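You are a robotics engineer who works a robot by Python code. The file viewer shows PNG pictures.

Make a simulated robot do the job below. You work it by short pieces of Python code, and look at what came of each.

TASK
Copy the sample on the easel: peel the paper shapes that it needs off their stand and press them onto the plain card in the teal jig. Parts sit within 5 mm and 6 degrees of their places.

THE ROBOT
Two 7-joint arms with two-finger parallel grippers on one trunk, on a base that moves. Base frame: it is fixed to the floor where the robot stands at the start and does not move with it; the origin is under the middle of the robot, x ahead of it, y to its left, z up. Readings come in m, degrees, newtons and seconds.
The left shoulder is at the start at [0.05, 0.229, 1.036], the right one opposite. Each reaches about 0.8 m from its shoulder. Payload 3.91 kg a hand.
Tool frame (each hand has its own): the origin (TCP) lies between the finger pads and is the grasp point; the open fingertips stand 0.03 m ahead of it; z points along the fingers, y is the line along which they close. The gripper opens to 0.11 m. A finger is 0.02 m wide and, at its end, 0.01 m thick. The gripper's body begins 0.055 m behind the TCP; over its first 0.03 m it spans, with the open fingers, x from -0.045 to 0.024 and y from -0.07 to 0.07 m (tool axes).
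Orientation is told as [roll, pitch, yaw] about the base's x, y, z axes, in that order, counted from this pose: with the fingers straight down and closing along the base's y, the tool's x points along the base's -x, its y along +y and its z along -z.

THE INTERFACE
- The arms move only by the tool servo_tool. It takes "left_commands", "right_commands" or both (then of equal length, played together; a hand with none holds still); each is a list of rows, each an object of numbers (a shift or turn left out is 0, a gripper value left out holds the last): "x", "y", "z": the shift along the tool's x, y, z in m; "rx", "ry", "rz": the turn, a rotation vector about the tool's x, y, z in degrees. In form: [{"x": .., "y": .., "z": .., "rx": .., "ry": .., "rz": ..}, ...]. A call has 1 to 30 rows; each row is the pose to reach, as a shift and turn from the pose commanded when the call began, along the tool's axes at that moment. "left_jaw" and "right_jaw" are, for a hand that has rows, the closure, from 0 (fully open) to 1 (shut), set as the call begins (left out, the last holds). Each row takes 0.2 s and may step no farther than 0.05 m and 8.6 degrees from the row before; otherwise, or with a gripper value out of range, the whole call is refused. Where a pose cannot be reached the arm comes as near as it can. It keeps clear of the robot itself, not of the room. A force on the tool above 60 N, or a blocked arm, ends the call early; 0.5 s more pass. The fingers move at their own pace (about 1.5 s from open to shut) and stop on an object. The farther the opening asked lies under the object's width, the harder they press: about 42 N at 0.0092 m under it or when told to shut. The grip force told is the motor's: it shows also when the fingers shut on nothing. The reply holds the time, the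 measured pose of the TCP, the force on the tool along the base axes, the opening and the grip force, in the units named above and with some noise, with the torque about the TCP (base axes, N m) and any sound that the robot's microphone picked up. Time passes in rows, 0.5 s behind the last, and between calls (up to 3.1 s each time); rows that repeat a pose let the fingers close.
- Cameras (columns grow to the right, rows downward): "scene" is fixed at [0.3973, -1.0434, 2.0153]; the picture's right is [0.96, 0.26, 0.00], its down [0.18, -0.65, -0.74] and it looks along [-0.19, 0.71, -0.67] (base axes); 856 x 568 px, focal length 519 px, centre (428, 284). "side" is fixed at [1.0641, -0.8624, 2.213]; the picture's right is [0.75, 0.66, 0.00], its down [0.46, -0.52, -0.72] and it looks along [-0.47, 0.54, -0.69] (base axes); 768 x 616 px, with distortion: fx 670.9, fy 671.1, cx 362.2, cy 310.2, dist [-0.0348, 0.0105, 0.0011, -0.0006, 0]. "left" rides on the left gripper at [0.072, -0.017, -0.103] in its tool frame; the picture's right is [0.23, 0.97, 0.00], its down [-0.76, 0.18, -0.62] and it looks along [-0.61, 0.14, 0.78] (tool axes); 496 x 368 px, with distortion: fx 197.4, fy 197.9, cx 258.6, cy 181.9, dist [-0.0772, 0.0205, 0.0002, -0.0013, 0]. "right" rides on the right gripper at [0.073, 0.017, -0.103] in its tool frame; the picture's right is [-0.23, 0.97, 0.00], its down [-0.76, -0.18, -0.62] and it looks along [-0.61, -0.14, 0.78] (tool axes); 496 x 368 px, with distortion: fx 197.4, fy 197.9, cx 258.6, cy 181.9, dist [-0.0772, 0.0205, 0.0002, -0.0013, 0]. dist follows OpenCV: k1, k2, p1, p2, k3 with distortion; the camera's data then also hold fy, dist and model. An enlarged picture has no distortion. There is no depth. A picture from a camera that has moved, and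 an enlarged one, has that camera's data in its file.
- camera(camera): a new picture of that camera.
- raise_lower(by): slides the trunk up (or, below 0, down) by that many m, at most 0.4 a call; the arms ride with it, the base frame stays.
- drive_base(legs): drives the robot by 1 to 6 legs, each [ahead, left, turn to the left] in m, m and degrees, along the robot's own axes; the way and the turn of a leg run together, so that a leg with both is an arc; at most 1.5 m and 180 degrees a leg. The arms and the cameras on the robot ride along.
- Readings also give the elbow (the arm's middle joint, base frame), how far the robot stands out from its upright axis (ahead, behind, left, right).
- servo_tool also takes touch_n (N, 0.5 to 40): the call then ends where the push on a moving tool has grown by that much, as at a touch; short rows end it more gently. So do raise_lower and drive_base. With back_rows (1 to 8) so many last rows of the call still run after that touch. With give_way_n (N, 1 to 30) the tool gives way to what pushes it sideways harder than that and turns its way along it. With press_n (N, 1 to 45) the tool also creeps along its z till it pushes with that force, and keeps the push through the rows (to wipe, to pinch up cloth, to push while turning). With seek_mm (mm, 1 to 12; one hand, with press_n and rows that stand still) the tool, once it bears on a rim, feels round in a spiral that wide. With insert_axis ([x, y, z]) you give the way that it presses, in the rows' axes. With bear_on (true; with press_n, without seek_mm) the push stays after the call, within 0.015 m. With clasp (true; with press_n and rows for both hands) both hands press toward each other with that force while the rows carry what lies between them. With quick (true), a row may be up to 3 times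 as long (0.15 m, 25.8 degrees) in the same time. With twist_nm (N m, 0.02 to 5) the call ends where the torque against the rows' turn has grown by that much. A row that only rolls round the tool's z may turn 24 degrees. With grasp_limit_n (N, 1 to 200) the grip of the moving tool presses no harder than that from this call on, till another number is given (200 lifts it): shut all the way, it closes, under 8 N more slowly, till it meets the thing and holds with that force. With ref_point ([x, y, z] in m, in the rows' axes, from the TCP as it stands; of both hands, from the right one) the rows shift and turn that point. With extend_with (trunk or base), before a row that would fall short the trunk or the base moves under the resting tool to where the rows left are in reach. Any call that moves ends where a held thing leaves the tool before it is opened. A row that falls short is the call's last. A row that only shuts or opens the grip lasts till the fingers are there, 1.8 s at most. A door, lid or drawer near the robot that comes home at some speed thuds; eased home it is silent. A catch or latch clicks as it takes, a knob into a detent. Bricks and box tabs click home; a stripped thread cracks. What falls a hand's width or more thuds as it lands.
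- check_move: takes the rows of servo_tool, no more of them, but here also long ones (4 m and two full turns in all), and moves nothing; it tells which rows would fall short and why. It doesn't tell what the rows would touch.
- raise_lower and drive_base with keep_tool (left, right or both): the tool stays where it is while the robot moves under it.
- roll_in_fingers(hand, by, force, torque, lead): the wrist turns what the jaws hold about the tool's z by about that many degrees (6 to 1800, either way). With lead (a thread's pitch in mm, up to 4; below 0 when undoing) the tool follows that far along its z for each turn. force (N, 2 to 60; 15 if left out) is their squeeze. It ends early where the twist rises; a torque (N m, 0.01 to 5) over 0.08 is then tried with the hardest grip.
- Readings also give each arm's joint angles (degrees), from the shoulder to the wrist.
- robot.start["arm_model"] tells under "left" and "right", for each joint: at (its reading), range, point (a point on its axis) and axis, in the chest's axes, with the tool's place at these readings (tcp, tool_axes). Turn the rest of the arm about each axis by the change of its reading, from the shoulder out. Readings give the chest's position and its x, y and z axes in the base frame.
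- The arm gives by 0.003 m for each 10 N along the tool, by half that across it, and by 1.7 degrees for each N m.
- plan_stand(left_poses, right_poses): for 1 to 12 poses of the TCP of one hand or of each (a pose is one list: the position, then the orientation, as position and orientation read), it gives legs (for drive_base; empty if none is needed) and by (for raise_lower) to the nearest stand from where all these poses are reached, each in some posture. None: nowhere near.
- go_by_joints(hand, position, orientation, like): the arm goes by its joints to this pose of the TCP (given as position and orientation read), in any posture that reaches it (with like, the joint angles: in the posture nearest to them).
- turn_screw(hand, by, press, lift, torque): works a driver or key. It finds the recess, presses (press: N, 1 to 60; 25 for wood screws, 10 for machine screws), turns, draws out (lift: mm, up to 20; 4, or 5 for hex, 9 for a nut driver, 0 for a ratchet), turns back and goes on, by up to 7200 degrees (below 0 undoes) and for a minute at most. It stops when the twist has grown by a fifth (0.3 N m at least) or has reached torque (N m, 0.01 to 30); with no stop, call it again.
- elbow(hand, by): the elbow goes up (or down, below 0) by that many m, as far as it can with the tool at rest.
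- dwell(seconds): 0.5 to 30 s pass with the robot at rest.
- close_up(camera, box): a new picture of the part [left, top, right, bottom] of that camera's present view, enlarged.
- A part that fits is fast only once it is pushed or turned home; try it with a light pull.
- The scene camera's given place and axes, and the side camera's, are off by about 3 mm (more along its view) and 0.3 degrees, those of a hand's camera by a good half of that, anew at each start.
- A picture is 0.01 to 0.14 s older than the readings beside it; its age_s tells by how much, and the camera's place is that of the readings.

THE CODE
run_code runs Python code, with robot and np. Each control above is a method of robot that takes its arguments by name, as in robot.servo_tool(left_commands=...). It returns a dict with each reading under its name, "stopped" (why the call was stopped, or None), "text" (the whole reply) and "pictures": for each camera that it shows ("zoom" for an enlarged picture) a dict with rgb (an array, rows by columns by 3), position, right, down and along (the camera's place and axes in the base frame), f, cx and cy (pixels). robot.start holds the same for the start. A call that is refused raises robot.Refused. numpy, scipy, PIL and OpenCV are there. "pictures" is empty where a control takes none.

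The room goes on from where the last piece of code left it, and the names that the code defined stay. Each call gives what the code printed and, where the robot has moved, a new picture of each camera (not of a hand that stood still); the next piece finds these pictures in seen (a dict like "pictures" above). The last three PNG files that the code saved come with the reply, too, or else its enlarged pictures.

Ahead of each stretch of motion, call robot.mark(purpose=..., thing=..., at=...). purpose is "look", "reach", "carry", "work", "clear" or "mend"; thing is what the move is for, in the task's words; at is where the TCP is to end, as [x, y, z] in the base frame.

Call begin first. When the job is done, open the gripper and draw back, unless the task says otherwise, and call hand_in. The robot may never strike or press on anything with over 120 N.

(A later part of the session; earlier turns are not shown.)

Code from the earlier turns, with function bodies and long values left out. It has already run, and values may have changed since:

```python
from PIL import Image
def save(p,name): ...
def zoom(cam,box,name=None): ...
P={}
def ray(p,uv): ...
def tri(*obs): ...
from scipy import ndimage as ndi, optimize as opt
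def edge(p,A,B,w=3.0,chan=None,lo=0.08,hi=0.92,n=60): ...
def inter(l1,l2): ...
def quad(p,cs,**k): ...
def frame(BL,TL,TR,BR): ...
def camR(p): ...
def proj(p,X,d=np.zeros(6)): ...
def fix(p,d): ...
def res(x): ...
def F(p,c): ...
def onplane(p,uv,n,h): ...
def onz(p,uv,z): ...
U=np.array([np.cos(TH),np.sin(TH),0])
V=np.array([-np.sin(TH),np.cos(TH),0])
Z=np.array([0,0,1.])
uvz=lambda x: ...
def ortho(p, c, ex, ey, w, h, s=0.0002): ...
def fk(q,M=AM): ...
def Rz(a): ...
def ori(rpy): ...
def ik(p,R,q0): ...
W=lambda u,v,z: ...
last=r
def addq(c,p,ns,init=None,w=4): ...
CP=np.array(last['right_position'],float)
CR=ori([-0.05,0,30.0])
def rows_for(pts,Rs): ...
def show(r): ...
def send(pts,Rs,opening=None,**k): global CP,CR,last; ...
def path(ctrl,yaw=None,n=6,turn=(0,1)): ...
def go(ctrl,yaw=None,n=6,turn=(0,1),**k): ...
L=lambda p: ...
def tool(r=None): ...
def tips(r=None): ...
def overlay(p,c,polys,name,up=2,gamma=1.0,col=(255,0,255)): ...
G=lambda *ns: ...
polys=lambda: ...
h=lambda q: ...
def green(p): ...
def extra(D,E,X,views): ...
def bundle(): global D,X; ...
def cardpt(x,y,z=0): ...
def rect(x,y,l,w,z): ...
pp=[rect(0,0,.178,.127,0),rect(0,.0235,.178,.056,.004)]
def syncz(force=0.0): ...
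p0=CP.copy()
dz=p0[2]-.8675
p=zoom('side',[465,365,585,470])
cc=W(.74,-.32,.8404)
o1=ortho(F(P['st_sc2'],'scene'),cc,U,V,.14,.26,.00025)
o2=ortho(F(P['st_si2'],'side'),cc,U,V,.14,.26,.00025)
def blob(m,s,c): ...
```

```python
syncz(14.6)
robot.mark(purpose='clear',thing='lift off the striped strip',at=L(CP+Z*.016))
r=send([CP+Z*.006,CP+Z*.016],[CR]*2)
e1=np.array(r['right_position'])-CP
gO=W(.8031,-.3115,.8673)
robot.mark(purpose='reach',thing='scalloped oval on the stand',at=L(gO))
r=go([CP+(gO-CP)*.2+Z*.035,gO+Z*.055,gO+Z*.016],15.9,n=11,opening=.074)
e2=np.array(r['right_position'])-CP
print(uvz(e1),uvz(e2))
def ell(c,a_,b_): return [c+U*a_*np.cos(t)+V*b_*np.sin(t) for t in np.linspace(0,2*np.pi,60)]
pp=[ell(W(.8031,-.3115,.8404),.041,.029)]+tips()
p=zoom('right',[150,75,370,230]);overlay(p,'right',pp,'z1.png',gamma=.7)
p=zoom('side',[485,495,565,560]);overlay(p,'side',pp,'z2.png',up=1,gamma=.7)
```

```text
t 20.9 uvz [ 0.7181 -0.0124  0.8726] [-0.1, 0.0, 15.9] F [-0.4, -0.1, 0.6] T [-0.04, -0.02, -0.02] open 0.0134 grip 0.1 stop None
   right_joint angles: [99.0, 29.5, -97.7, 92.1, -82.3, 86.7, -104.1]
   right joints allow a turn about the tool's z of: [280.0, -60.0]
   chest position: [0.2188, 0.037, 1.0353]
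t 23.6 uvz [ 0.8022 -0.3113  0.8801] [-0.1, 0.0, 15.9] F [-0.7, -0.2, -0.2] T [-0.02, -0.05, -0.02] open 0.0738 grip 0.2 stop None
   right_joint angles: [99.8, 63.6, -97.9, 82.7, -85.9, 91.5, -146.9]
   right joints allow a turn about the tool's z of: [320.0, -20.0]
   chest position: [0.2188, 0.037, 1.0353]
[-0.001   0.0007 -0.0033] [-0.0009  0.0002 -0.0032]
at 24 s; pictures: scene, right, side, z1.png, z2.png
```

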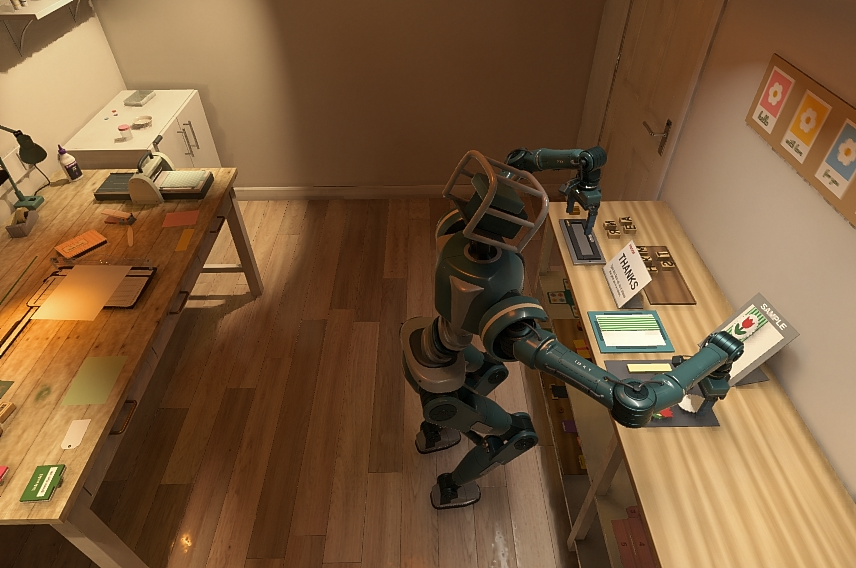

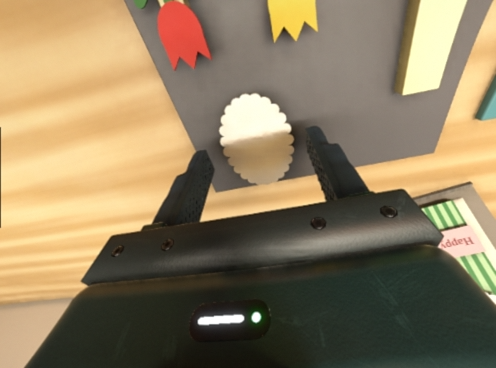

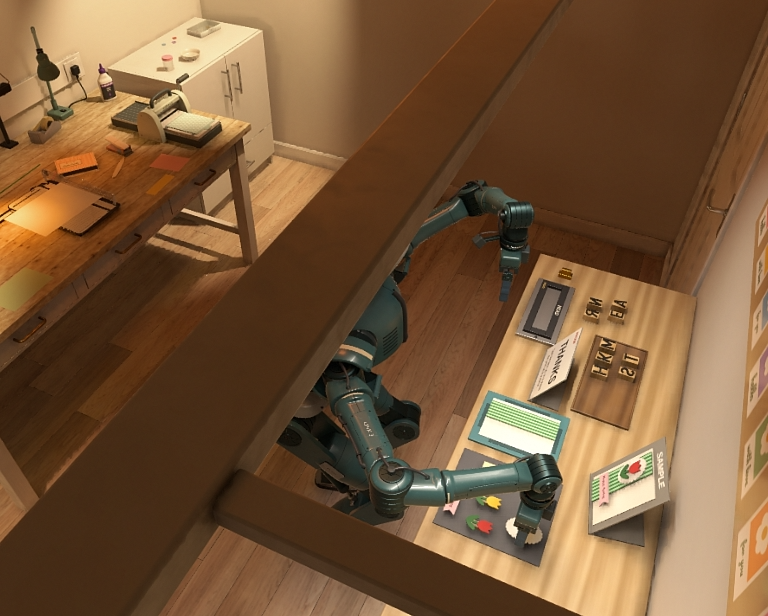

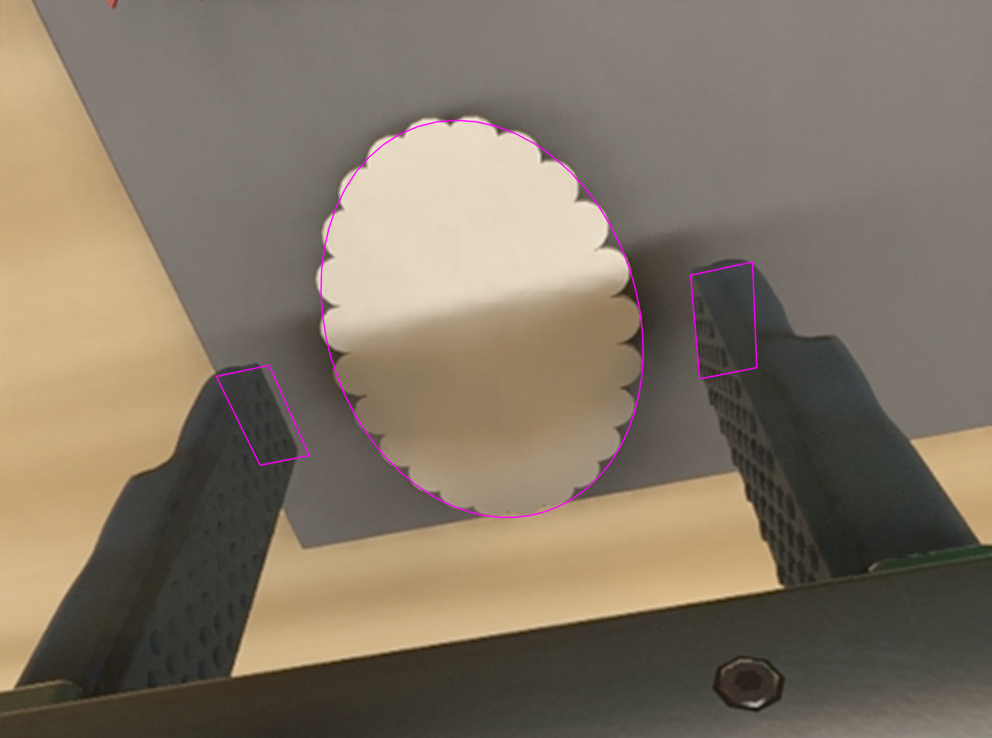

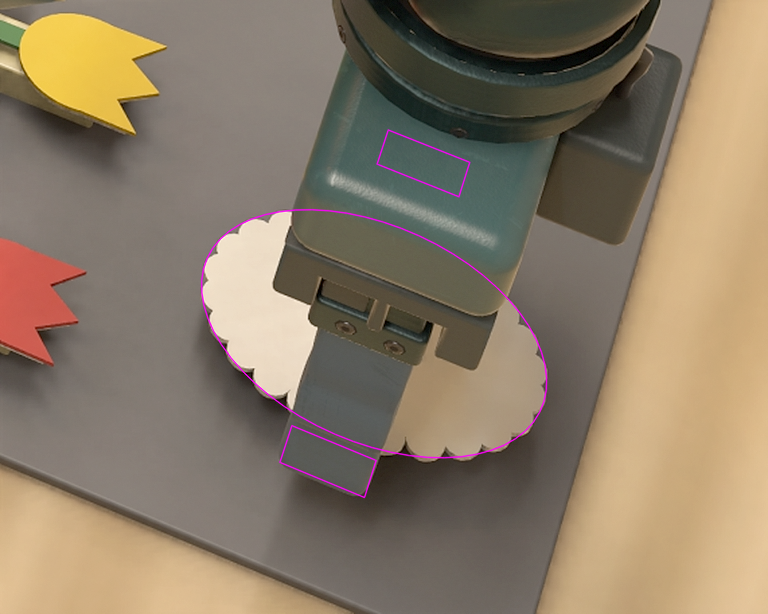

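```python
CP=CP+(e1+e2)/2
gO=W(.8031,-.3115,.8670)
r=go([gO],n=3);ra=r
r=send([CP],[CR],opening=0.0,grasp_limit_n=8);rg=r
P['h_ref']=zoom('right',[160,70,350,215])
if .053<r['right_opening']<.061:
    robot.mark(purpose='work',thing='peel the scalloped oval off the stand',at=L(CP+Z*.018))
    r=send([CP+Z*d for d in(.001,.0025,.005,.010,.018)],[CR]*5)
P['h_now']=zoom('right',[160,70,350,215])
Image.fromarray(np.hstack([P['h_ref']['rgb'],P['h_now']['rgb']]).astype(np.uint8)).save('z1.png')
p=zoom('scene',[580,295,690,370]);overlay(p,'scene',[rect(0,0,.178,.127,0),rect(0,.0235,.178,.056,.004)],'z2.png',up=1)
```

```text
t 24.5 uvz [ 0.8041 -0.3124  0.8664] [-0.1, 0.0, 15.9] F [0.8, -0.1, -0.7] T [-0.03, 0.01, -0.01] open 0.0738 grip 0.1 stop None
   right_joint angles: [98.3, 63.6, -98.2, 82.8, -86.4, 89.8, -147.0]
   right joints allow a turn about the tool's z of: [320.0, -20.0]
   chest position: [0.2188, 0.037, 1.0353]
t 26.1 uvz [ 0.8031 -0.3128  0.8666] [-0.1, 0.0, 15.9] F [0.6, -0.2, -0.1] T [-0.02, 0.04, 0.0] open 0.0574 grip 7.2 stop None
   right_mean force: [0.07, 0.12, -0.11]
   right_joint angles: [98.3, 63.7, -98.2, 82.7, -86.4, 89.8, -147.1]
   right joints allow a turn about the tool's z of: [320.0, -20.0]
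   chest position: [0.2189, 0.037, 1.0353]
t 27.6 uvz [ 0.8039 -0.312   0.8835] [-0.1, 0.0, 15.9] F [0.3, -0.5, 0.5] T [-0.01, -0.02, 0.02] open 0.0574 grip 6.4 stop None
   right_joint angles: [99.9, 63.4, -97.2, 82.3, -85.9, 92.2, -147.2]
   right joints allow a turn about the tool's z of: [320.0, -20.0]
   chest position: [0.2189, 0.037, 1.0353]
at 28 s; pictures: scene, right, side, z1.png, z2.png
```

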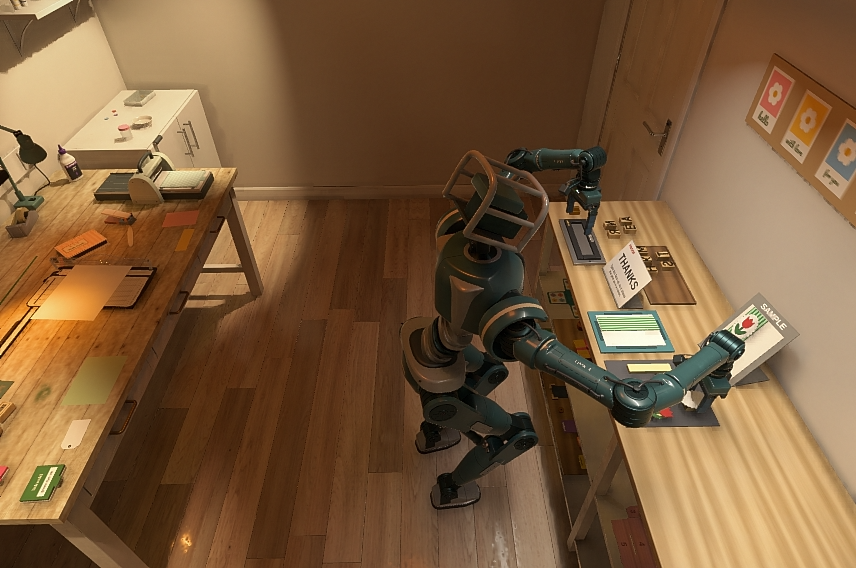

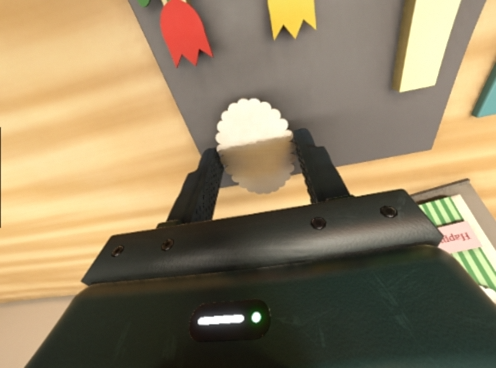

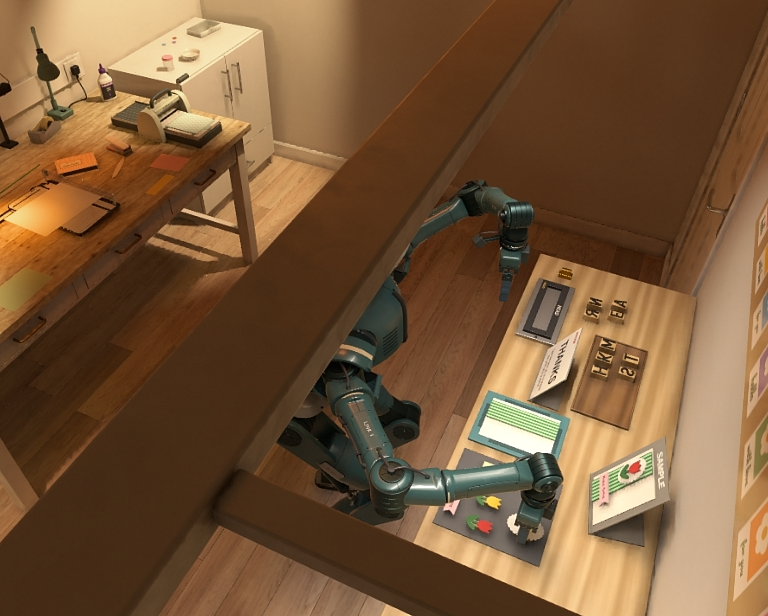

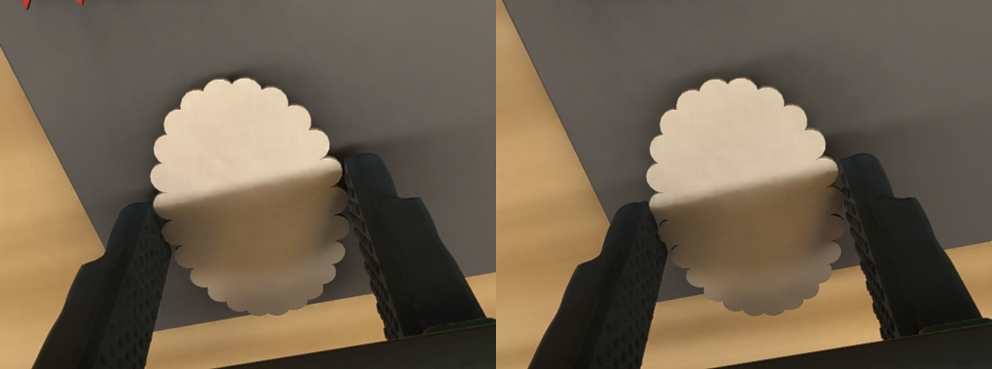

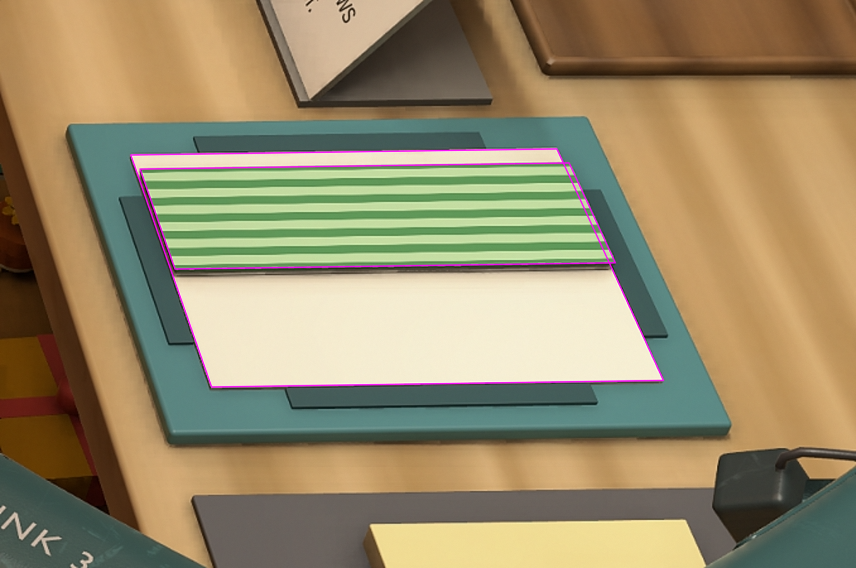

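```python
tO=W(.7535,-.0129,.8651)
robot.mark(purpose='carry',thing='scalloped oval onto the strip on the card',at=L(tO))
r=go([CP+(tO-CP)*.15+Z*.02,tO+Z*.042,tO+Z*.009],n=12)
hz=r['right_position'][2]-.0261-.831
pp=[rect(0,0,.178,.127,0),rect(0,.0235,.178,.056,.004),ell(cardpt(.0355,.0235,hz),.041,.029)]
p=zoom('right',[120,45,360,225]);overlay(p,'right',pp,'z1.png')
p=zoom('side',[500,370,585,460]);overlay(p,'side',pp,'z2.png',up=1)
```

```text
t 30.5 uvz [ 0.7537 -0.0129  0.8727] [0.2, -0.1, 16.0] F [-0.2, -1.4, 0.3] T [0.04, 0.02, 0.01] open 0.0574 grip 6.9 stop None
   right_joint angles: [97.6, 27.5, -96.5, 83.2, -82.9, 87.6, -110.7]
   right joints allow a turn about the tool's z of: [300.0, -60.0]
   chest position: [0.2188, 0.037, 1.0354]
at 30 s; pictures: scene, right, side, z1.png, z2.png
```

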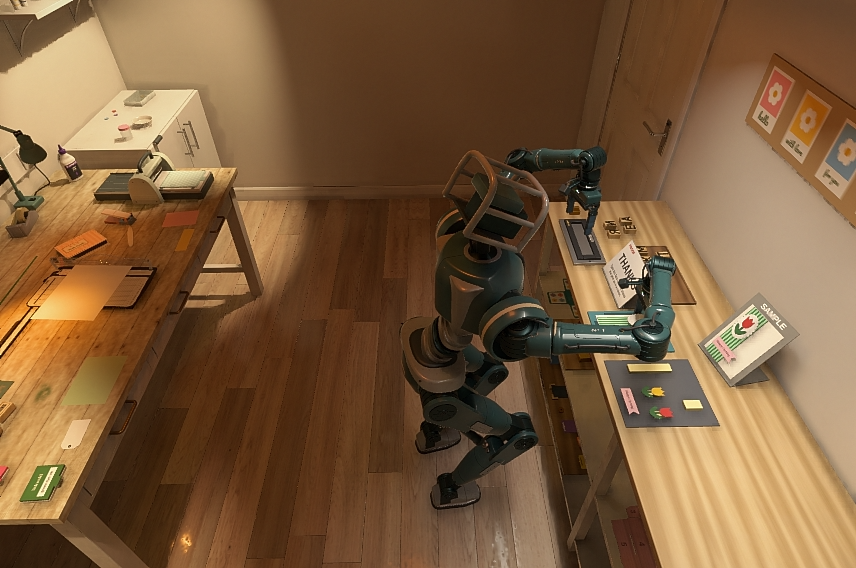

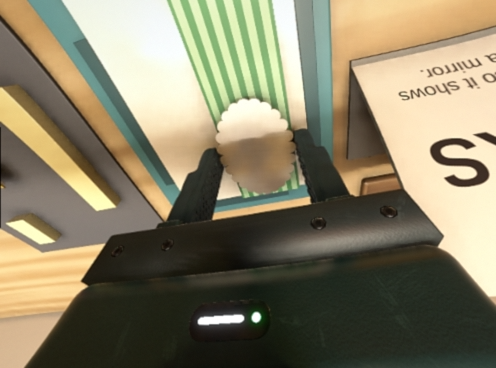

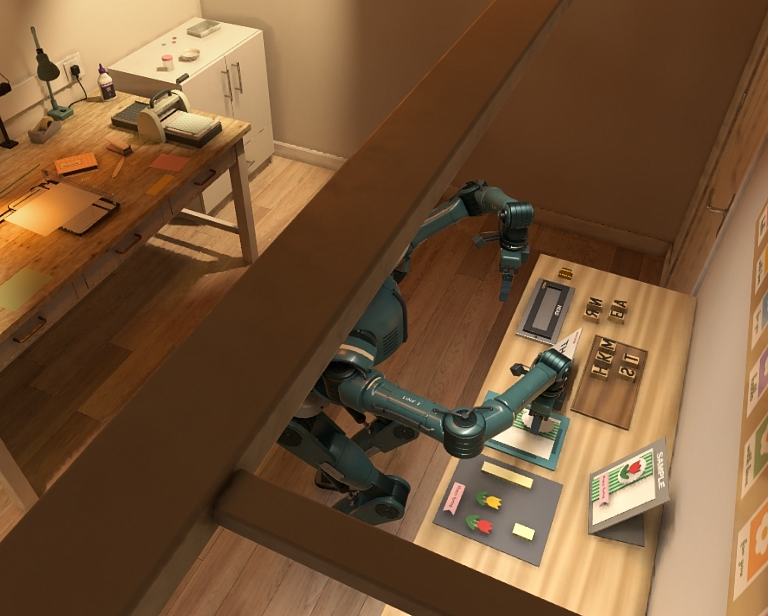

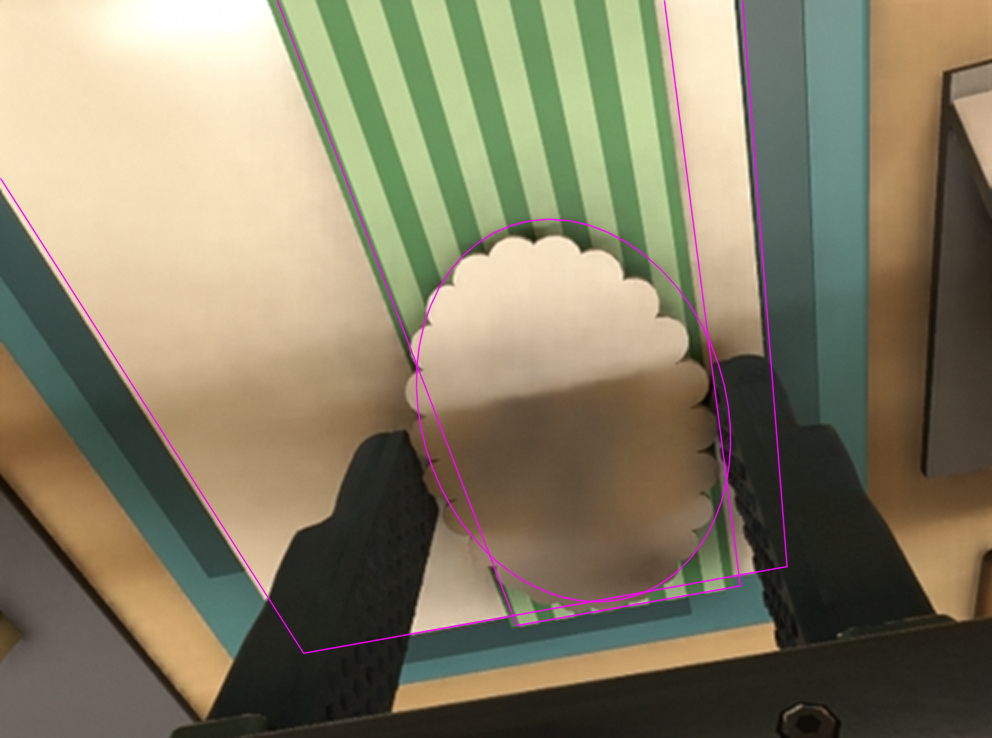

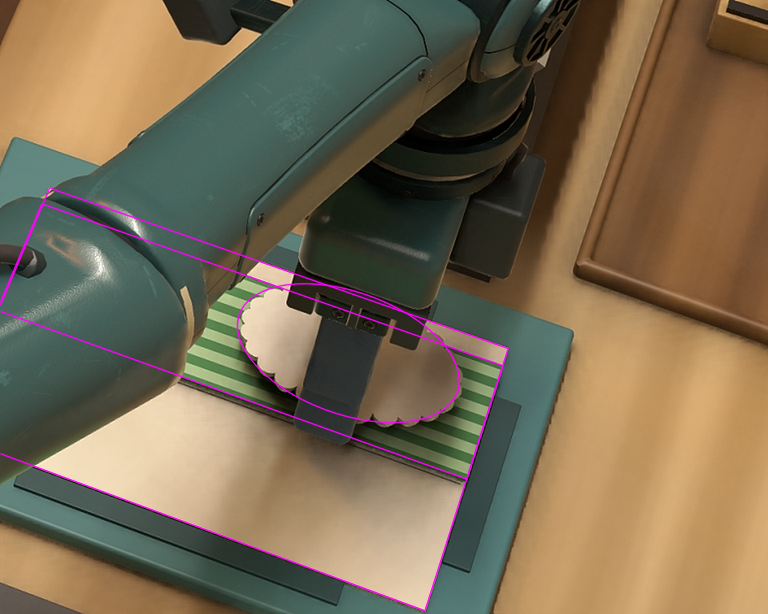

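```python
CP[2]-=.0009
p0=CP.copy();c=-U*.0007+V*.0003
r=send([p0+c-Z*d for d in(.003,.0058,.0073,.0084,.0094,.0103,.011)],[CR]*7,touch_n=4)
pp=[rect(0,0,.178,.127,0),rect(0,.0235,.178,.056,.004),ell(cardpt(.0355,.0235,.008),.041,.029)]
p=zoom('right',[120,45,360,225]);overlay(p,'right',pp,'z1.png')
p=zoom('side',[510,395,575,455]);overlay(p,'side',pp,'z2.png',up=1)
```

```text
t 32.1 uvz [ 0.7528 -0.0138  0.8648] [0.2, -0.2, 16.0] F [0.2, 0.2, 3.2] T [-0.02, -0.03, 0.01] open 0.0574 grip 7.2 stop None
   right_joint angles: [96.7, 27.6, -96.9, 83.6, -83.7, 86.7, -110.4]
   right joints allow a turn about the tool's z of: [300.0, -60.0]
   chest position: [0.2188, 0.037, 1.0355]
at 32 s; pictures: scene, right, side, z1.png, z2.png
```

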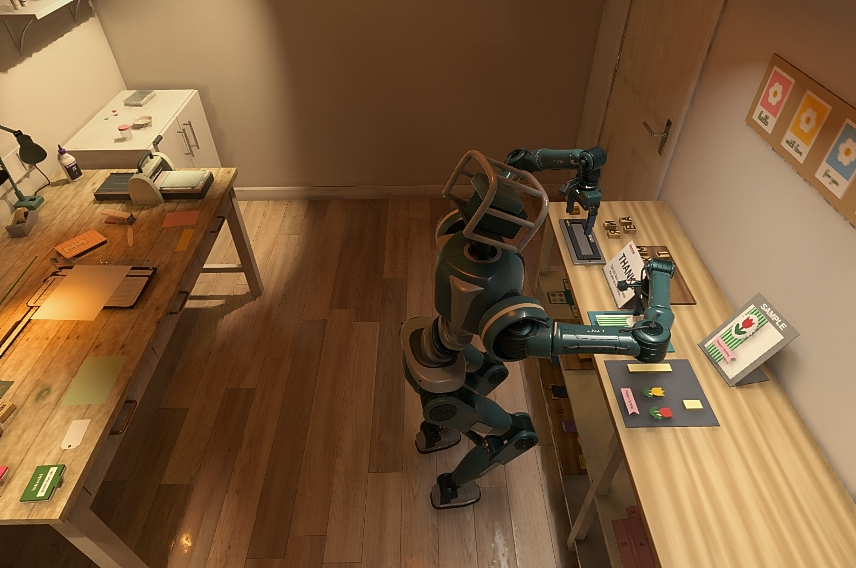

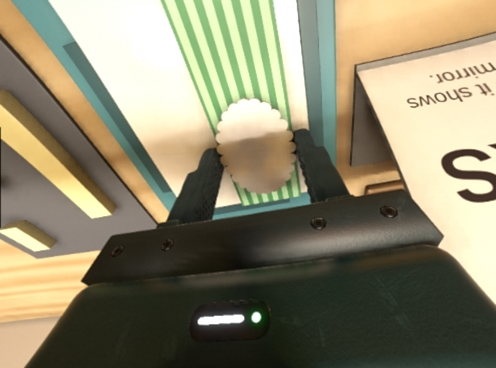

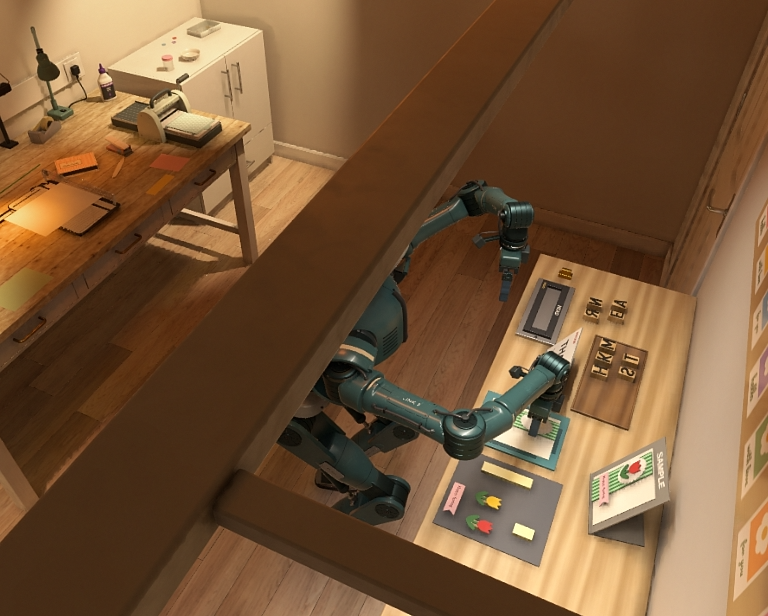

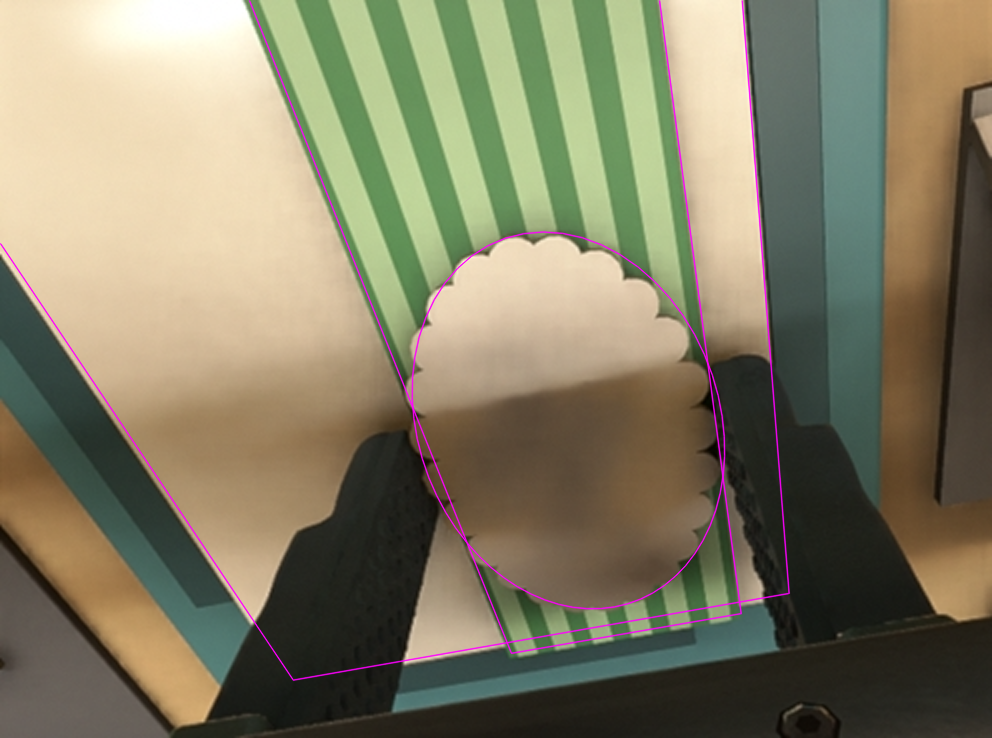

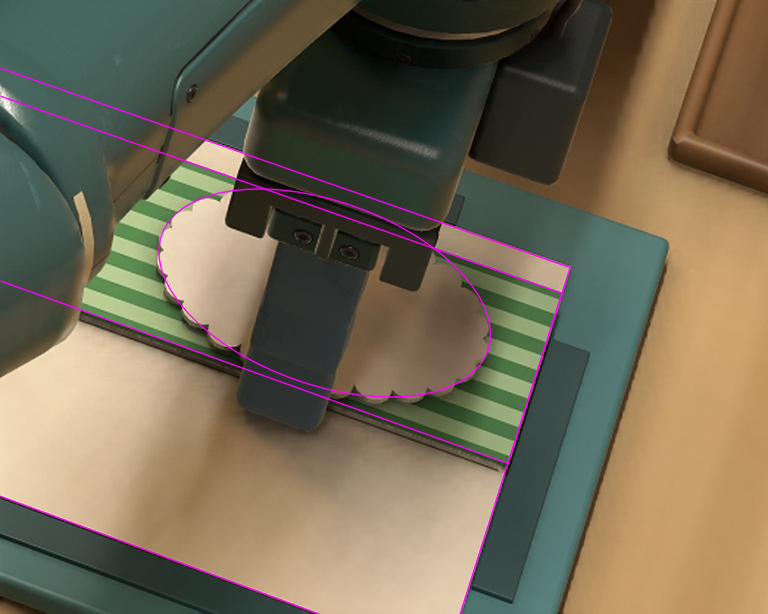

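```python
def release_press(name,wide,narrow,ztop,xy=None,force=16):
    global CP
    p0=CP.copy();up=ztop+.030+.008-p0[2]
    robot.mark(purpose='clear',thing='let go of the '+name,at=L(p0+Z*up))
    r=send([p0,p0,p0+Z*.001,p0+Z*up*.5,p0+Z*up],[CR]*5,opening=wide)
    assert r['stopped'] is None and r['right_position'][2]>ztop+.034
    CP[2]=r['right_position'][2]
    p0=CP.copy();t=p0.copy() if xy is None else xy.copy();t[2]=ztop+.032
    robot.mark(purpose='work',thing='press the '+name+' onto the card',at=L(t-Z*.002))
    r=send([p0+(t-p0)*np.array([s1,s1,s2]) for s1,s2 in((.2,.05),(.6,.2),(.9,.55),(1,1))],[CR]*4,opening=narrow,grasp_limit_n=15)
    assert r['stopped'] is None
    r=send([CP]*8,[CR]*8,press_n=force)
    CP[2]=r['right_position'][2]-r['right_contact_force'][2]*.00053
def liftoff(name):
    global CP
    robot.mark(purpose='clear',thing='lift off the '+name,at=L(CP+Z*.019))
    r=send([CP+Z*.008,CP+Z*.019],[CR]*2)
    CP[2]=r['right_position'][2]
release_press('scalloped oval',.067,.012,.839)
liftoff('scalloped oval')
gT=W(.7235,-.3387,.8670)
robot.mark(purpose='reach',thing='red tulip on the stand',at=L(gT))
r=go([CP+(gT-CP)*.2+Z*.03,gT+Z*.05,gT+Z*.015],16.1,n=11,opening=.048)
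e2=np.array(r['right_position'])-CP;print(uvz(e2))
def tul(c): return [c+U*x+V*y for x,y in((.029,.013),(.022,.0065),(.031,0),(.022,-.0065),(.029,-.013),(.008,-.013),(-.004,0),(-.031,0),(-.004,0),(.008,.013))]
pp=[tul(W(.708,-.3388,.8404))]+tips()
p=zoom('right',[160,60,360,210]);overlay(p,'right',pp,'z1.png',gamma=.7)
p=zoom('scene',[580,295,690,370]);overlay(p,'scene',[rect(0,0,.178,.127,0),rect(0,.0235,.178,.056,.004),ell(cardpt(.0355,.0235,.008),.041,.029)],'z2.png',up=1)
```

```text
t 33.7 uvz [ 0.7533 -0.0133  0.8766] [0.2, -0.2, 16.0] F [0.2, 1.0, -0.7] T [-0.02, 0.01, 0.03] open 0.0675 grip 0.1 stop None
   right_joint angles: [98.8, 27.5, -97.5, 83.4, -81.8, 87.3, -110.6]
   right joints allow a turn about the tool's z of: [300.0, -60.0]
   chest position: [0.2188, 0.037, 1.035]
t 38.2 uvz [ 0.7524 -0.0138  0.8711] [0.2, -0.1, 16.0] F [0.1, -0.2, -0.4] T [-0.01, 0.01, 0.02] open 0.012 grip 0.0 stop None
   right_joint angles: [98.3, 27.5, -97.7, 83.4, -82.2, 86.9, -110.6]
   right joints allow a turn about the tool's z of: [300.0, -60.0]
   chest position: [0.2189, 0.037, 1.035]
t 40.0 uvz [ 0.7545 -0.0125  0.8688] [0.3, -0.3, 15.8] F [-0.1, -1.4, 16.1] T [-0.14, 0.06, 0.02] open 0.012 grip 0.4 stop None
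   right_mean force: [-0.21, -1.29, 13.0]
   right_joint angles: [97.7, 27.4, -97.8, 83.3, -82.8, 86.3, -110.6]
   right joints allow a turn about the tool's z of: [300.0, -60.0]
   chest position: [0.2188, 0.0366, 1.0368]
t 40.8 uvz [ 0.7537 -0.0147  0.8775] [0.1, 0.0, 15.9] F [-0.2, 0.7, -0.1] T [-0.02, 0.02, -0.04] open 0.012 grip 0.0 stop None
   right_joint angles: [98.7, 27.5, -97.1, 83.3, -82.0, 87.6, -110.7]
   right joints allow a turn about the tool's z of: [300.0, -60.0]
   chest position: [0.2195, 0.037, 1.0365]
t 43.5 uvz [ 0.7247 -0.3397  0.8819] [0.1, 0.0, 15.9] F [-0.5, -0.6, 0.1] T [0.02, 0.0, 0.0] open 0.0477 grip 0.0 stop None
   right_joint angles: [101.4, 78.7, -96.6, 102.1, -86.7, 93.9, -142.4]
   right joints allow a turn about the tool's z of: [310.0, -30.0]
   chest position: [0.2195, 0.037, 1.0369]
[ 0.0012 -0.001  -0.0001]
at 43 s; pictures: scene, right, side, z1.png, z2.png
```

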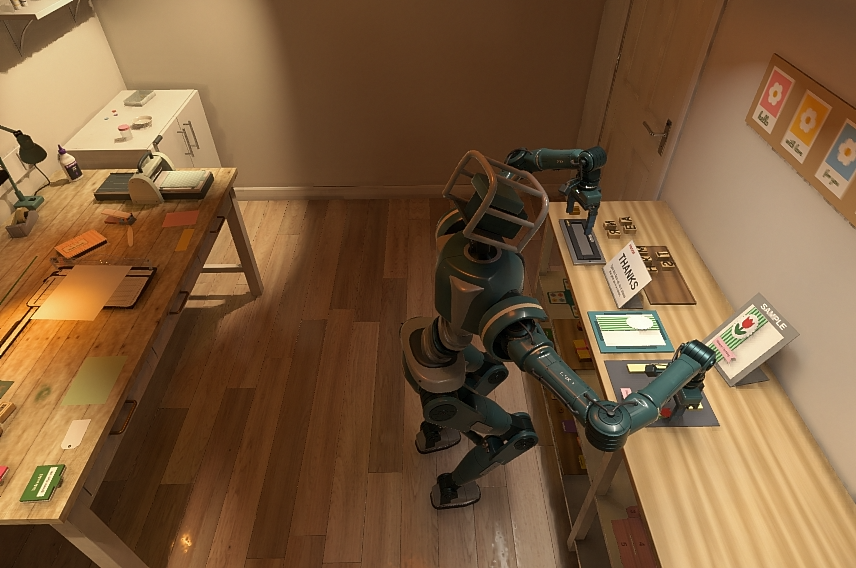

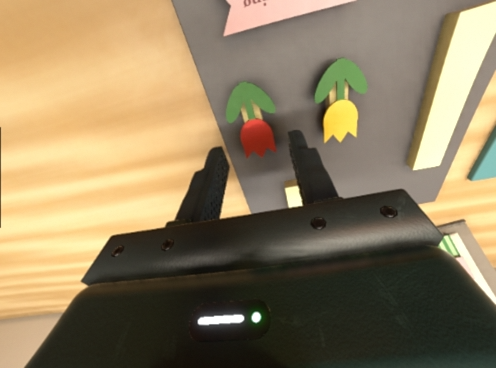

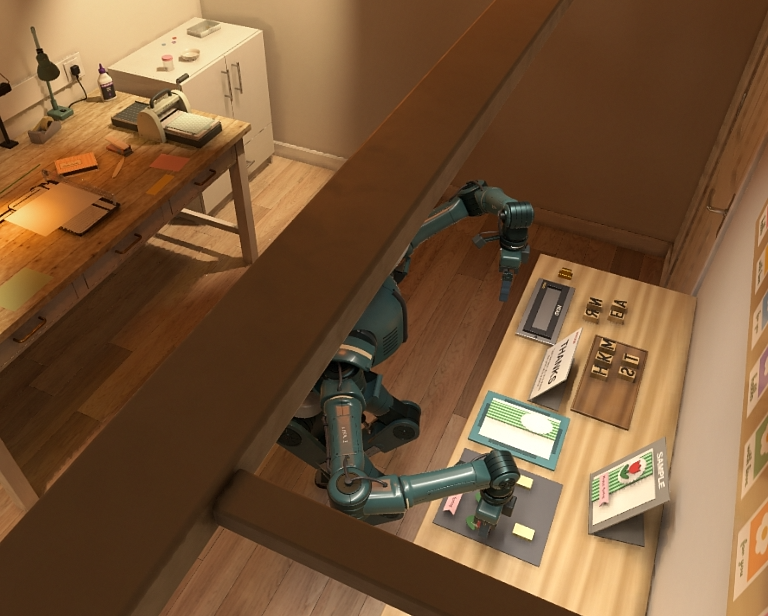

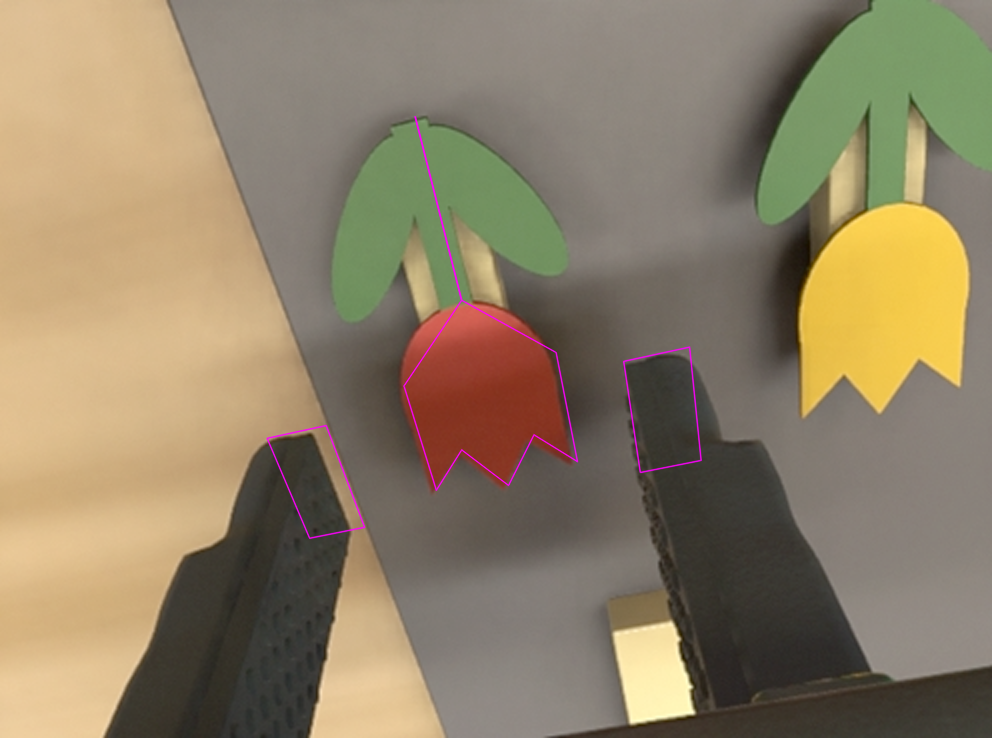

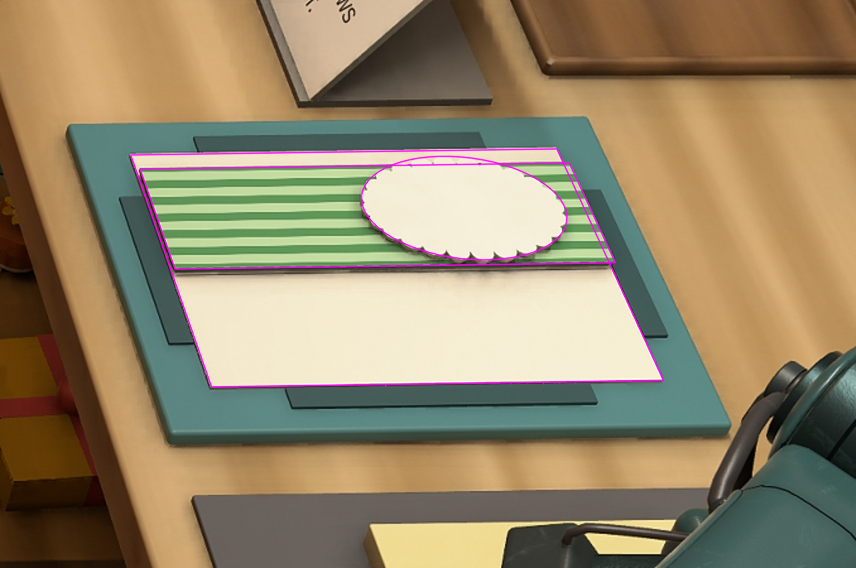

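```python
CP=CP+W(.0009,-.0011,-.0001)
gT=W(.7235,-.3387,.8674)
r=go([gT],16.3,n=3);ra=r
BT=[180,75,330,190]
P['h_pre']=zoom('right',BT)
r=send([CP],[CR],opening=0.0,grasp_limit_n=8);rg=r
P['h_ref']=zoom('right',BT)
if .022<r['right_opening']<.029:
    robot.mark(purpose='work',thing='peel the red tulip off the stand',at=L(CP+Z*.018))
    r=send([CP+Z*d for d in(.001,.0025,.005,.010,.018)],[CR]*5)
P['h_now']=zoom('right',BT)
Image.fromarray(np.hstack([P[k]['rgb'] for k in('h_pre','h_ref','h_now')]).astype(np.uint8)).save('z1.png')
```

```text
t 44.5 uvz [ 0.7238 -0.3376  0.8675] [0.3, 0.0, 16.4] F [0.5, 0.5, -0.9] T [0.0, 0.01, 0.02] open 0.0477 grip 0.1 stop None
   right_joint angles: [99.8, 79.0, -97.2, 102.8, -87.5, 91.7, -142.6]
   right joints allow a turn about the tool's z of: [310.0, -30.0]
   chest position: [0.2196, 0.037, 1.0369]
t 46.5 uvz [ 0.7237 -0.3379  0.8675] [0.2, 0.0, 16.4] F [-0.4, -0.1, 0.6] T [-0.02, -0.04, 0.0] open 0.0253 grip 10.6 stop None
   right_mean force: [-0.09, -0.13, 0.09]
   right_joint angles: [99.8, 79.0, -97.2, 102.8, -87.5, 91.7, -142.6]
   right joints allow a turn about the tool's z of: [310.0, -30.0]
   chest position: [0.2196, 0.037, 1.0369]
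t 47.9 uvz [ 0.7233 -0.339   0.8851] [0.2, 0.0, 16.4] F [-0.7, -0.9, -0.1] T [-0.01, -0.01, 0.01] open 0.0253 grip 9.6 stop None
   right_joint angles: [101.2, 78.8, -95.6, 102.5, -86.6, 94.6, -142.6]
   right joints allow a turn about the tool's z of: [310.0, -30.0]
   chest position: [0.2195, 0.037, 1.0369]
at 48 s; pictures: scene, right, side, z1.png
```

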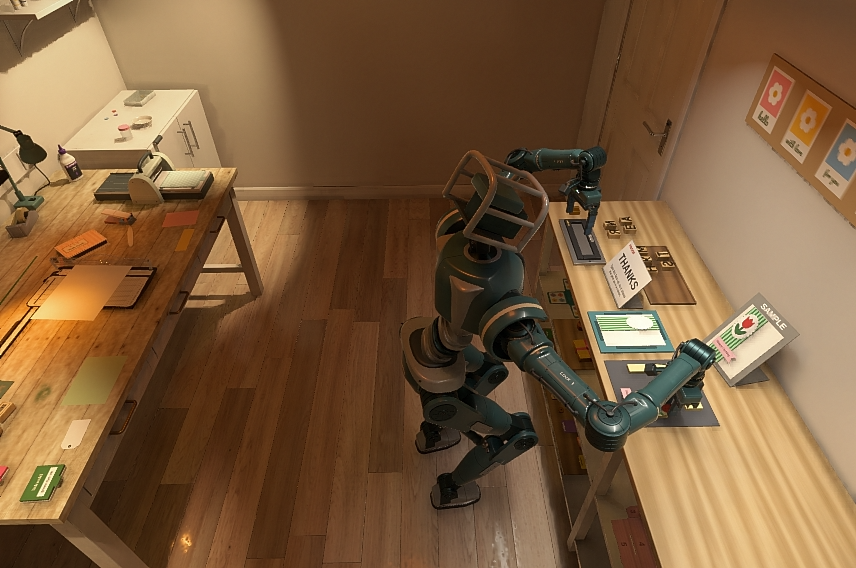

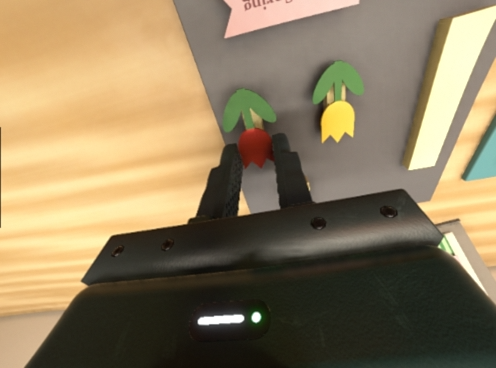

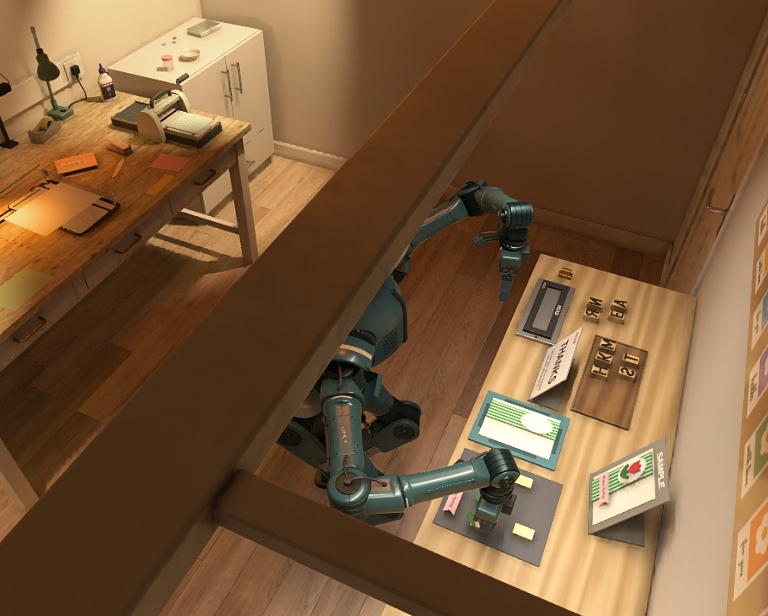

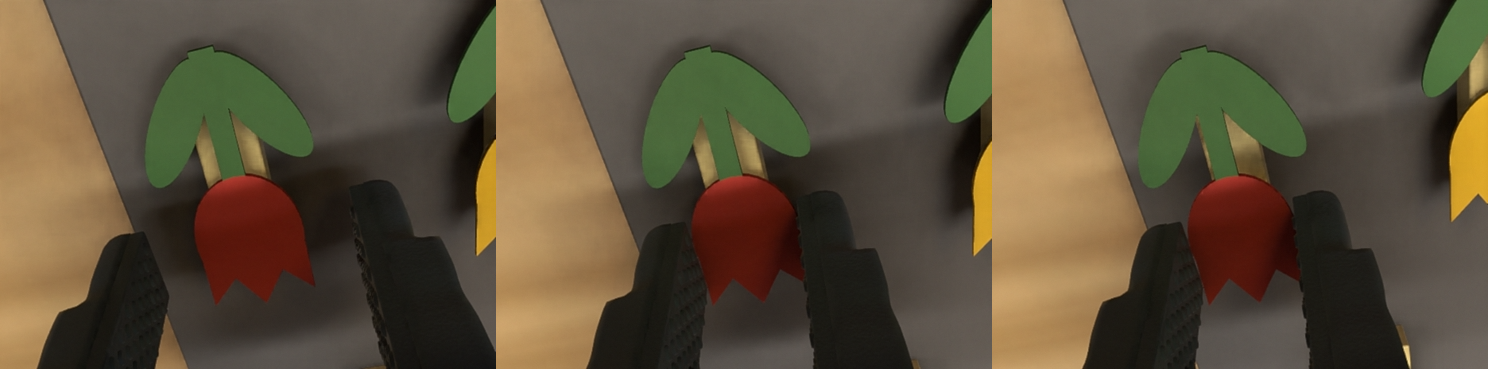

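```python
tT=W(.7688,-.0131,.8700)
robot.mark(purpose='carry',thing='red tulip onto the oval on the card',at=L(tT))
r=go([CP+(tT-CP)*.15+Z*.02,tT+Z*.04,tT+Z*.009],15.85,n=12)
hz=r['right_position'][2]-.027-.831
base=lambda:[rect(0,0,.178,.127,0),rect(0,.0235,.178,.056,.004),ell(cardpt(.0355,.0235,.008),.041,.029)]
pp=base()+[tul(cardpt(.0355,.0235,hz))]
p=zoom('right',[160,65,350,210]);overlay(p,'right',pp,'z1.png')
p=zoom('side',[500,370,585,460]);overlay(p,'side',pp,'z2.png',up=1)
```

```text
t 50.8 uvz [ 0.7685 -0.0136  0.8804] [0.0, -0.1, 16.0] F [1.1, 0.0, -0.1] T [0.0, 0.02, 0.0] open 0.0253 grip 9.9 stop None
   right_joint angles: [97.7, 26.1, -96.0, 78.8, -82.7, 88.8, -113.6]
   right joints allow a turn about the tool's z of: [290.0, -50.0]
   chest position: [0.2195, 0.0373, 1.0378]
at 51 s; pictures: scene, right, side, z1.png, z2.png
```

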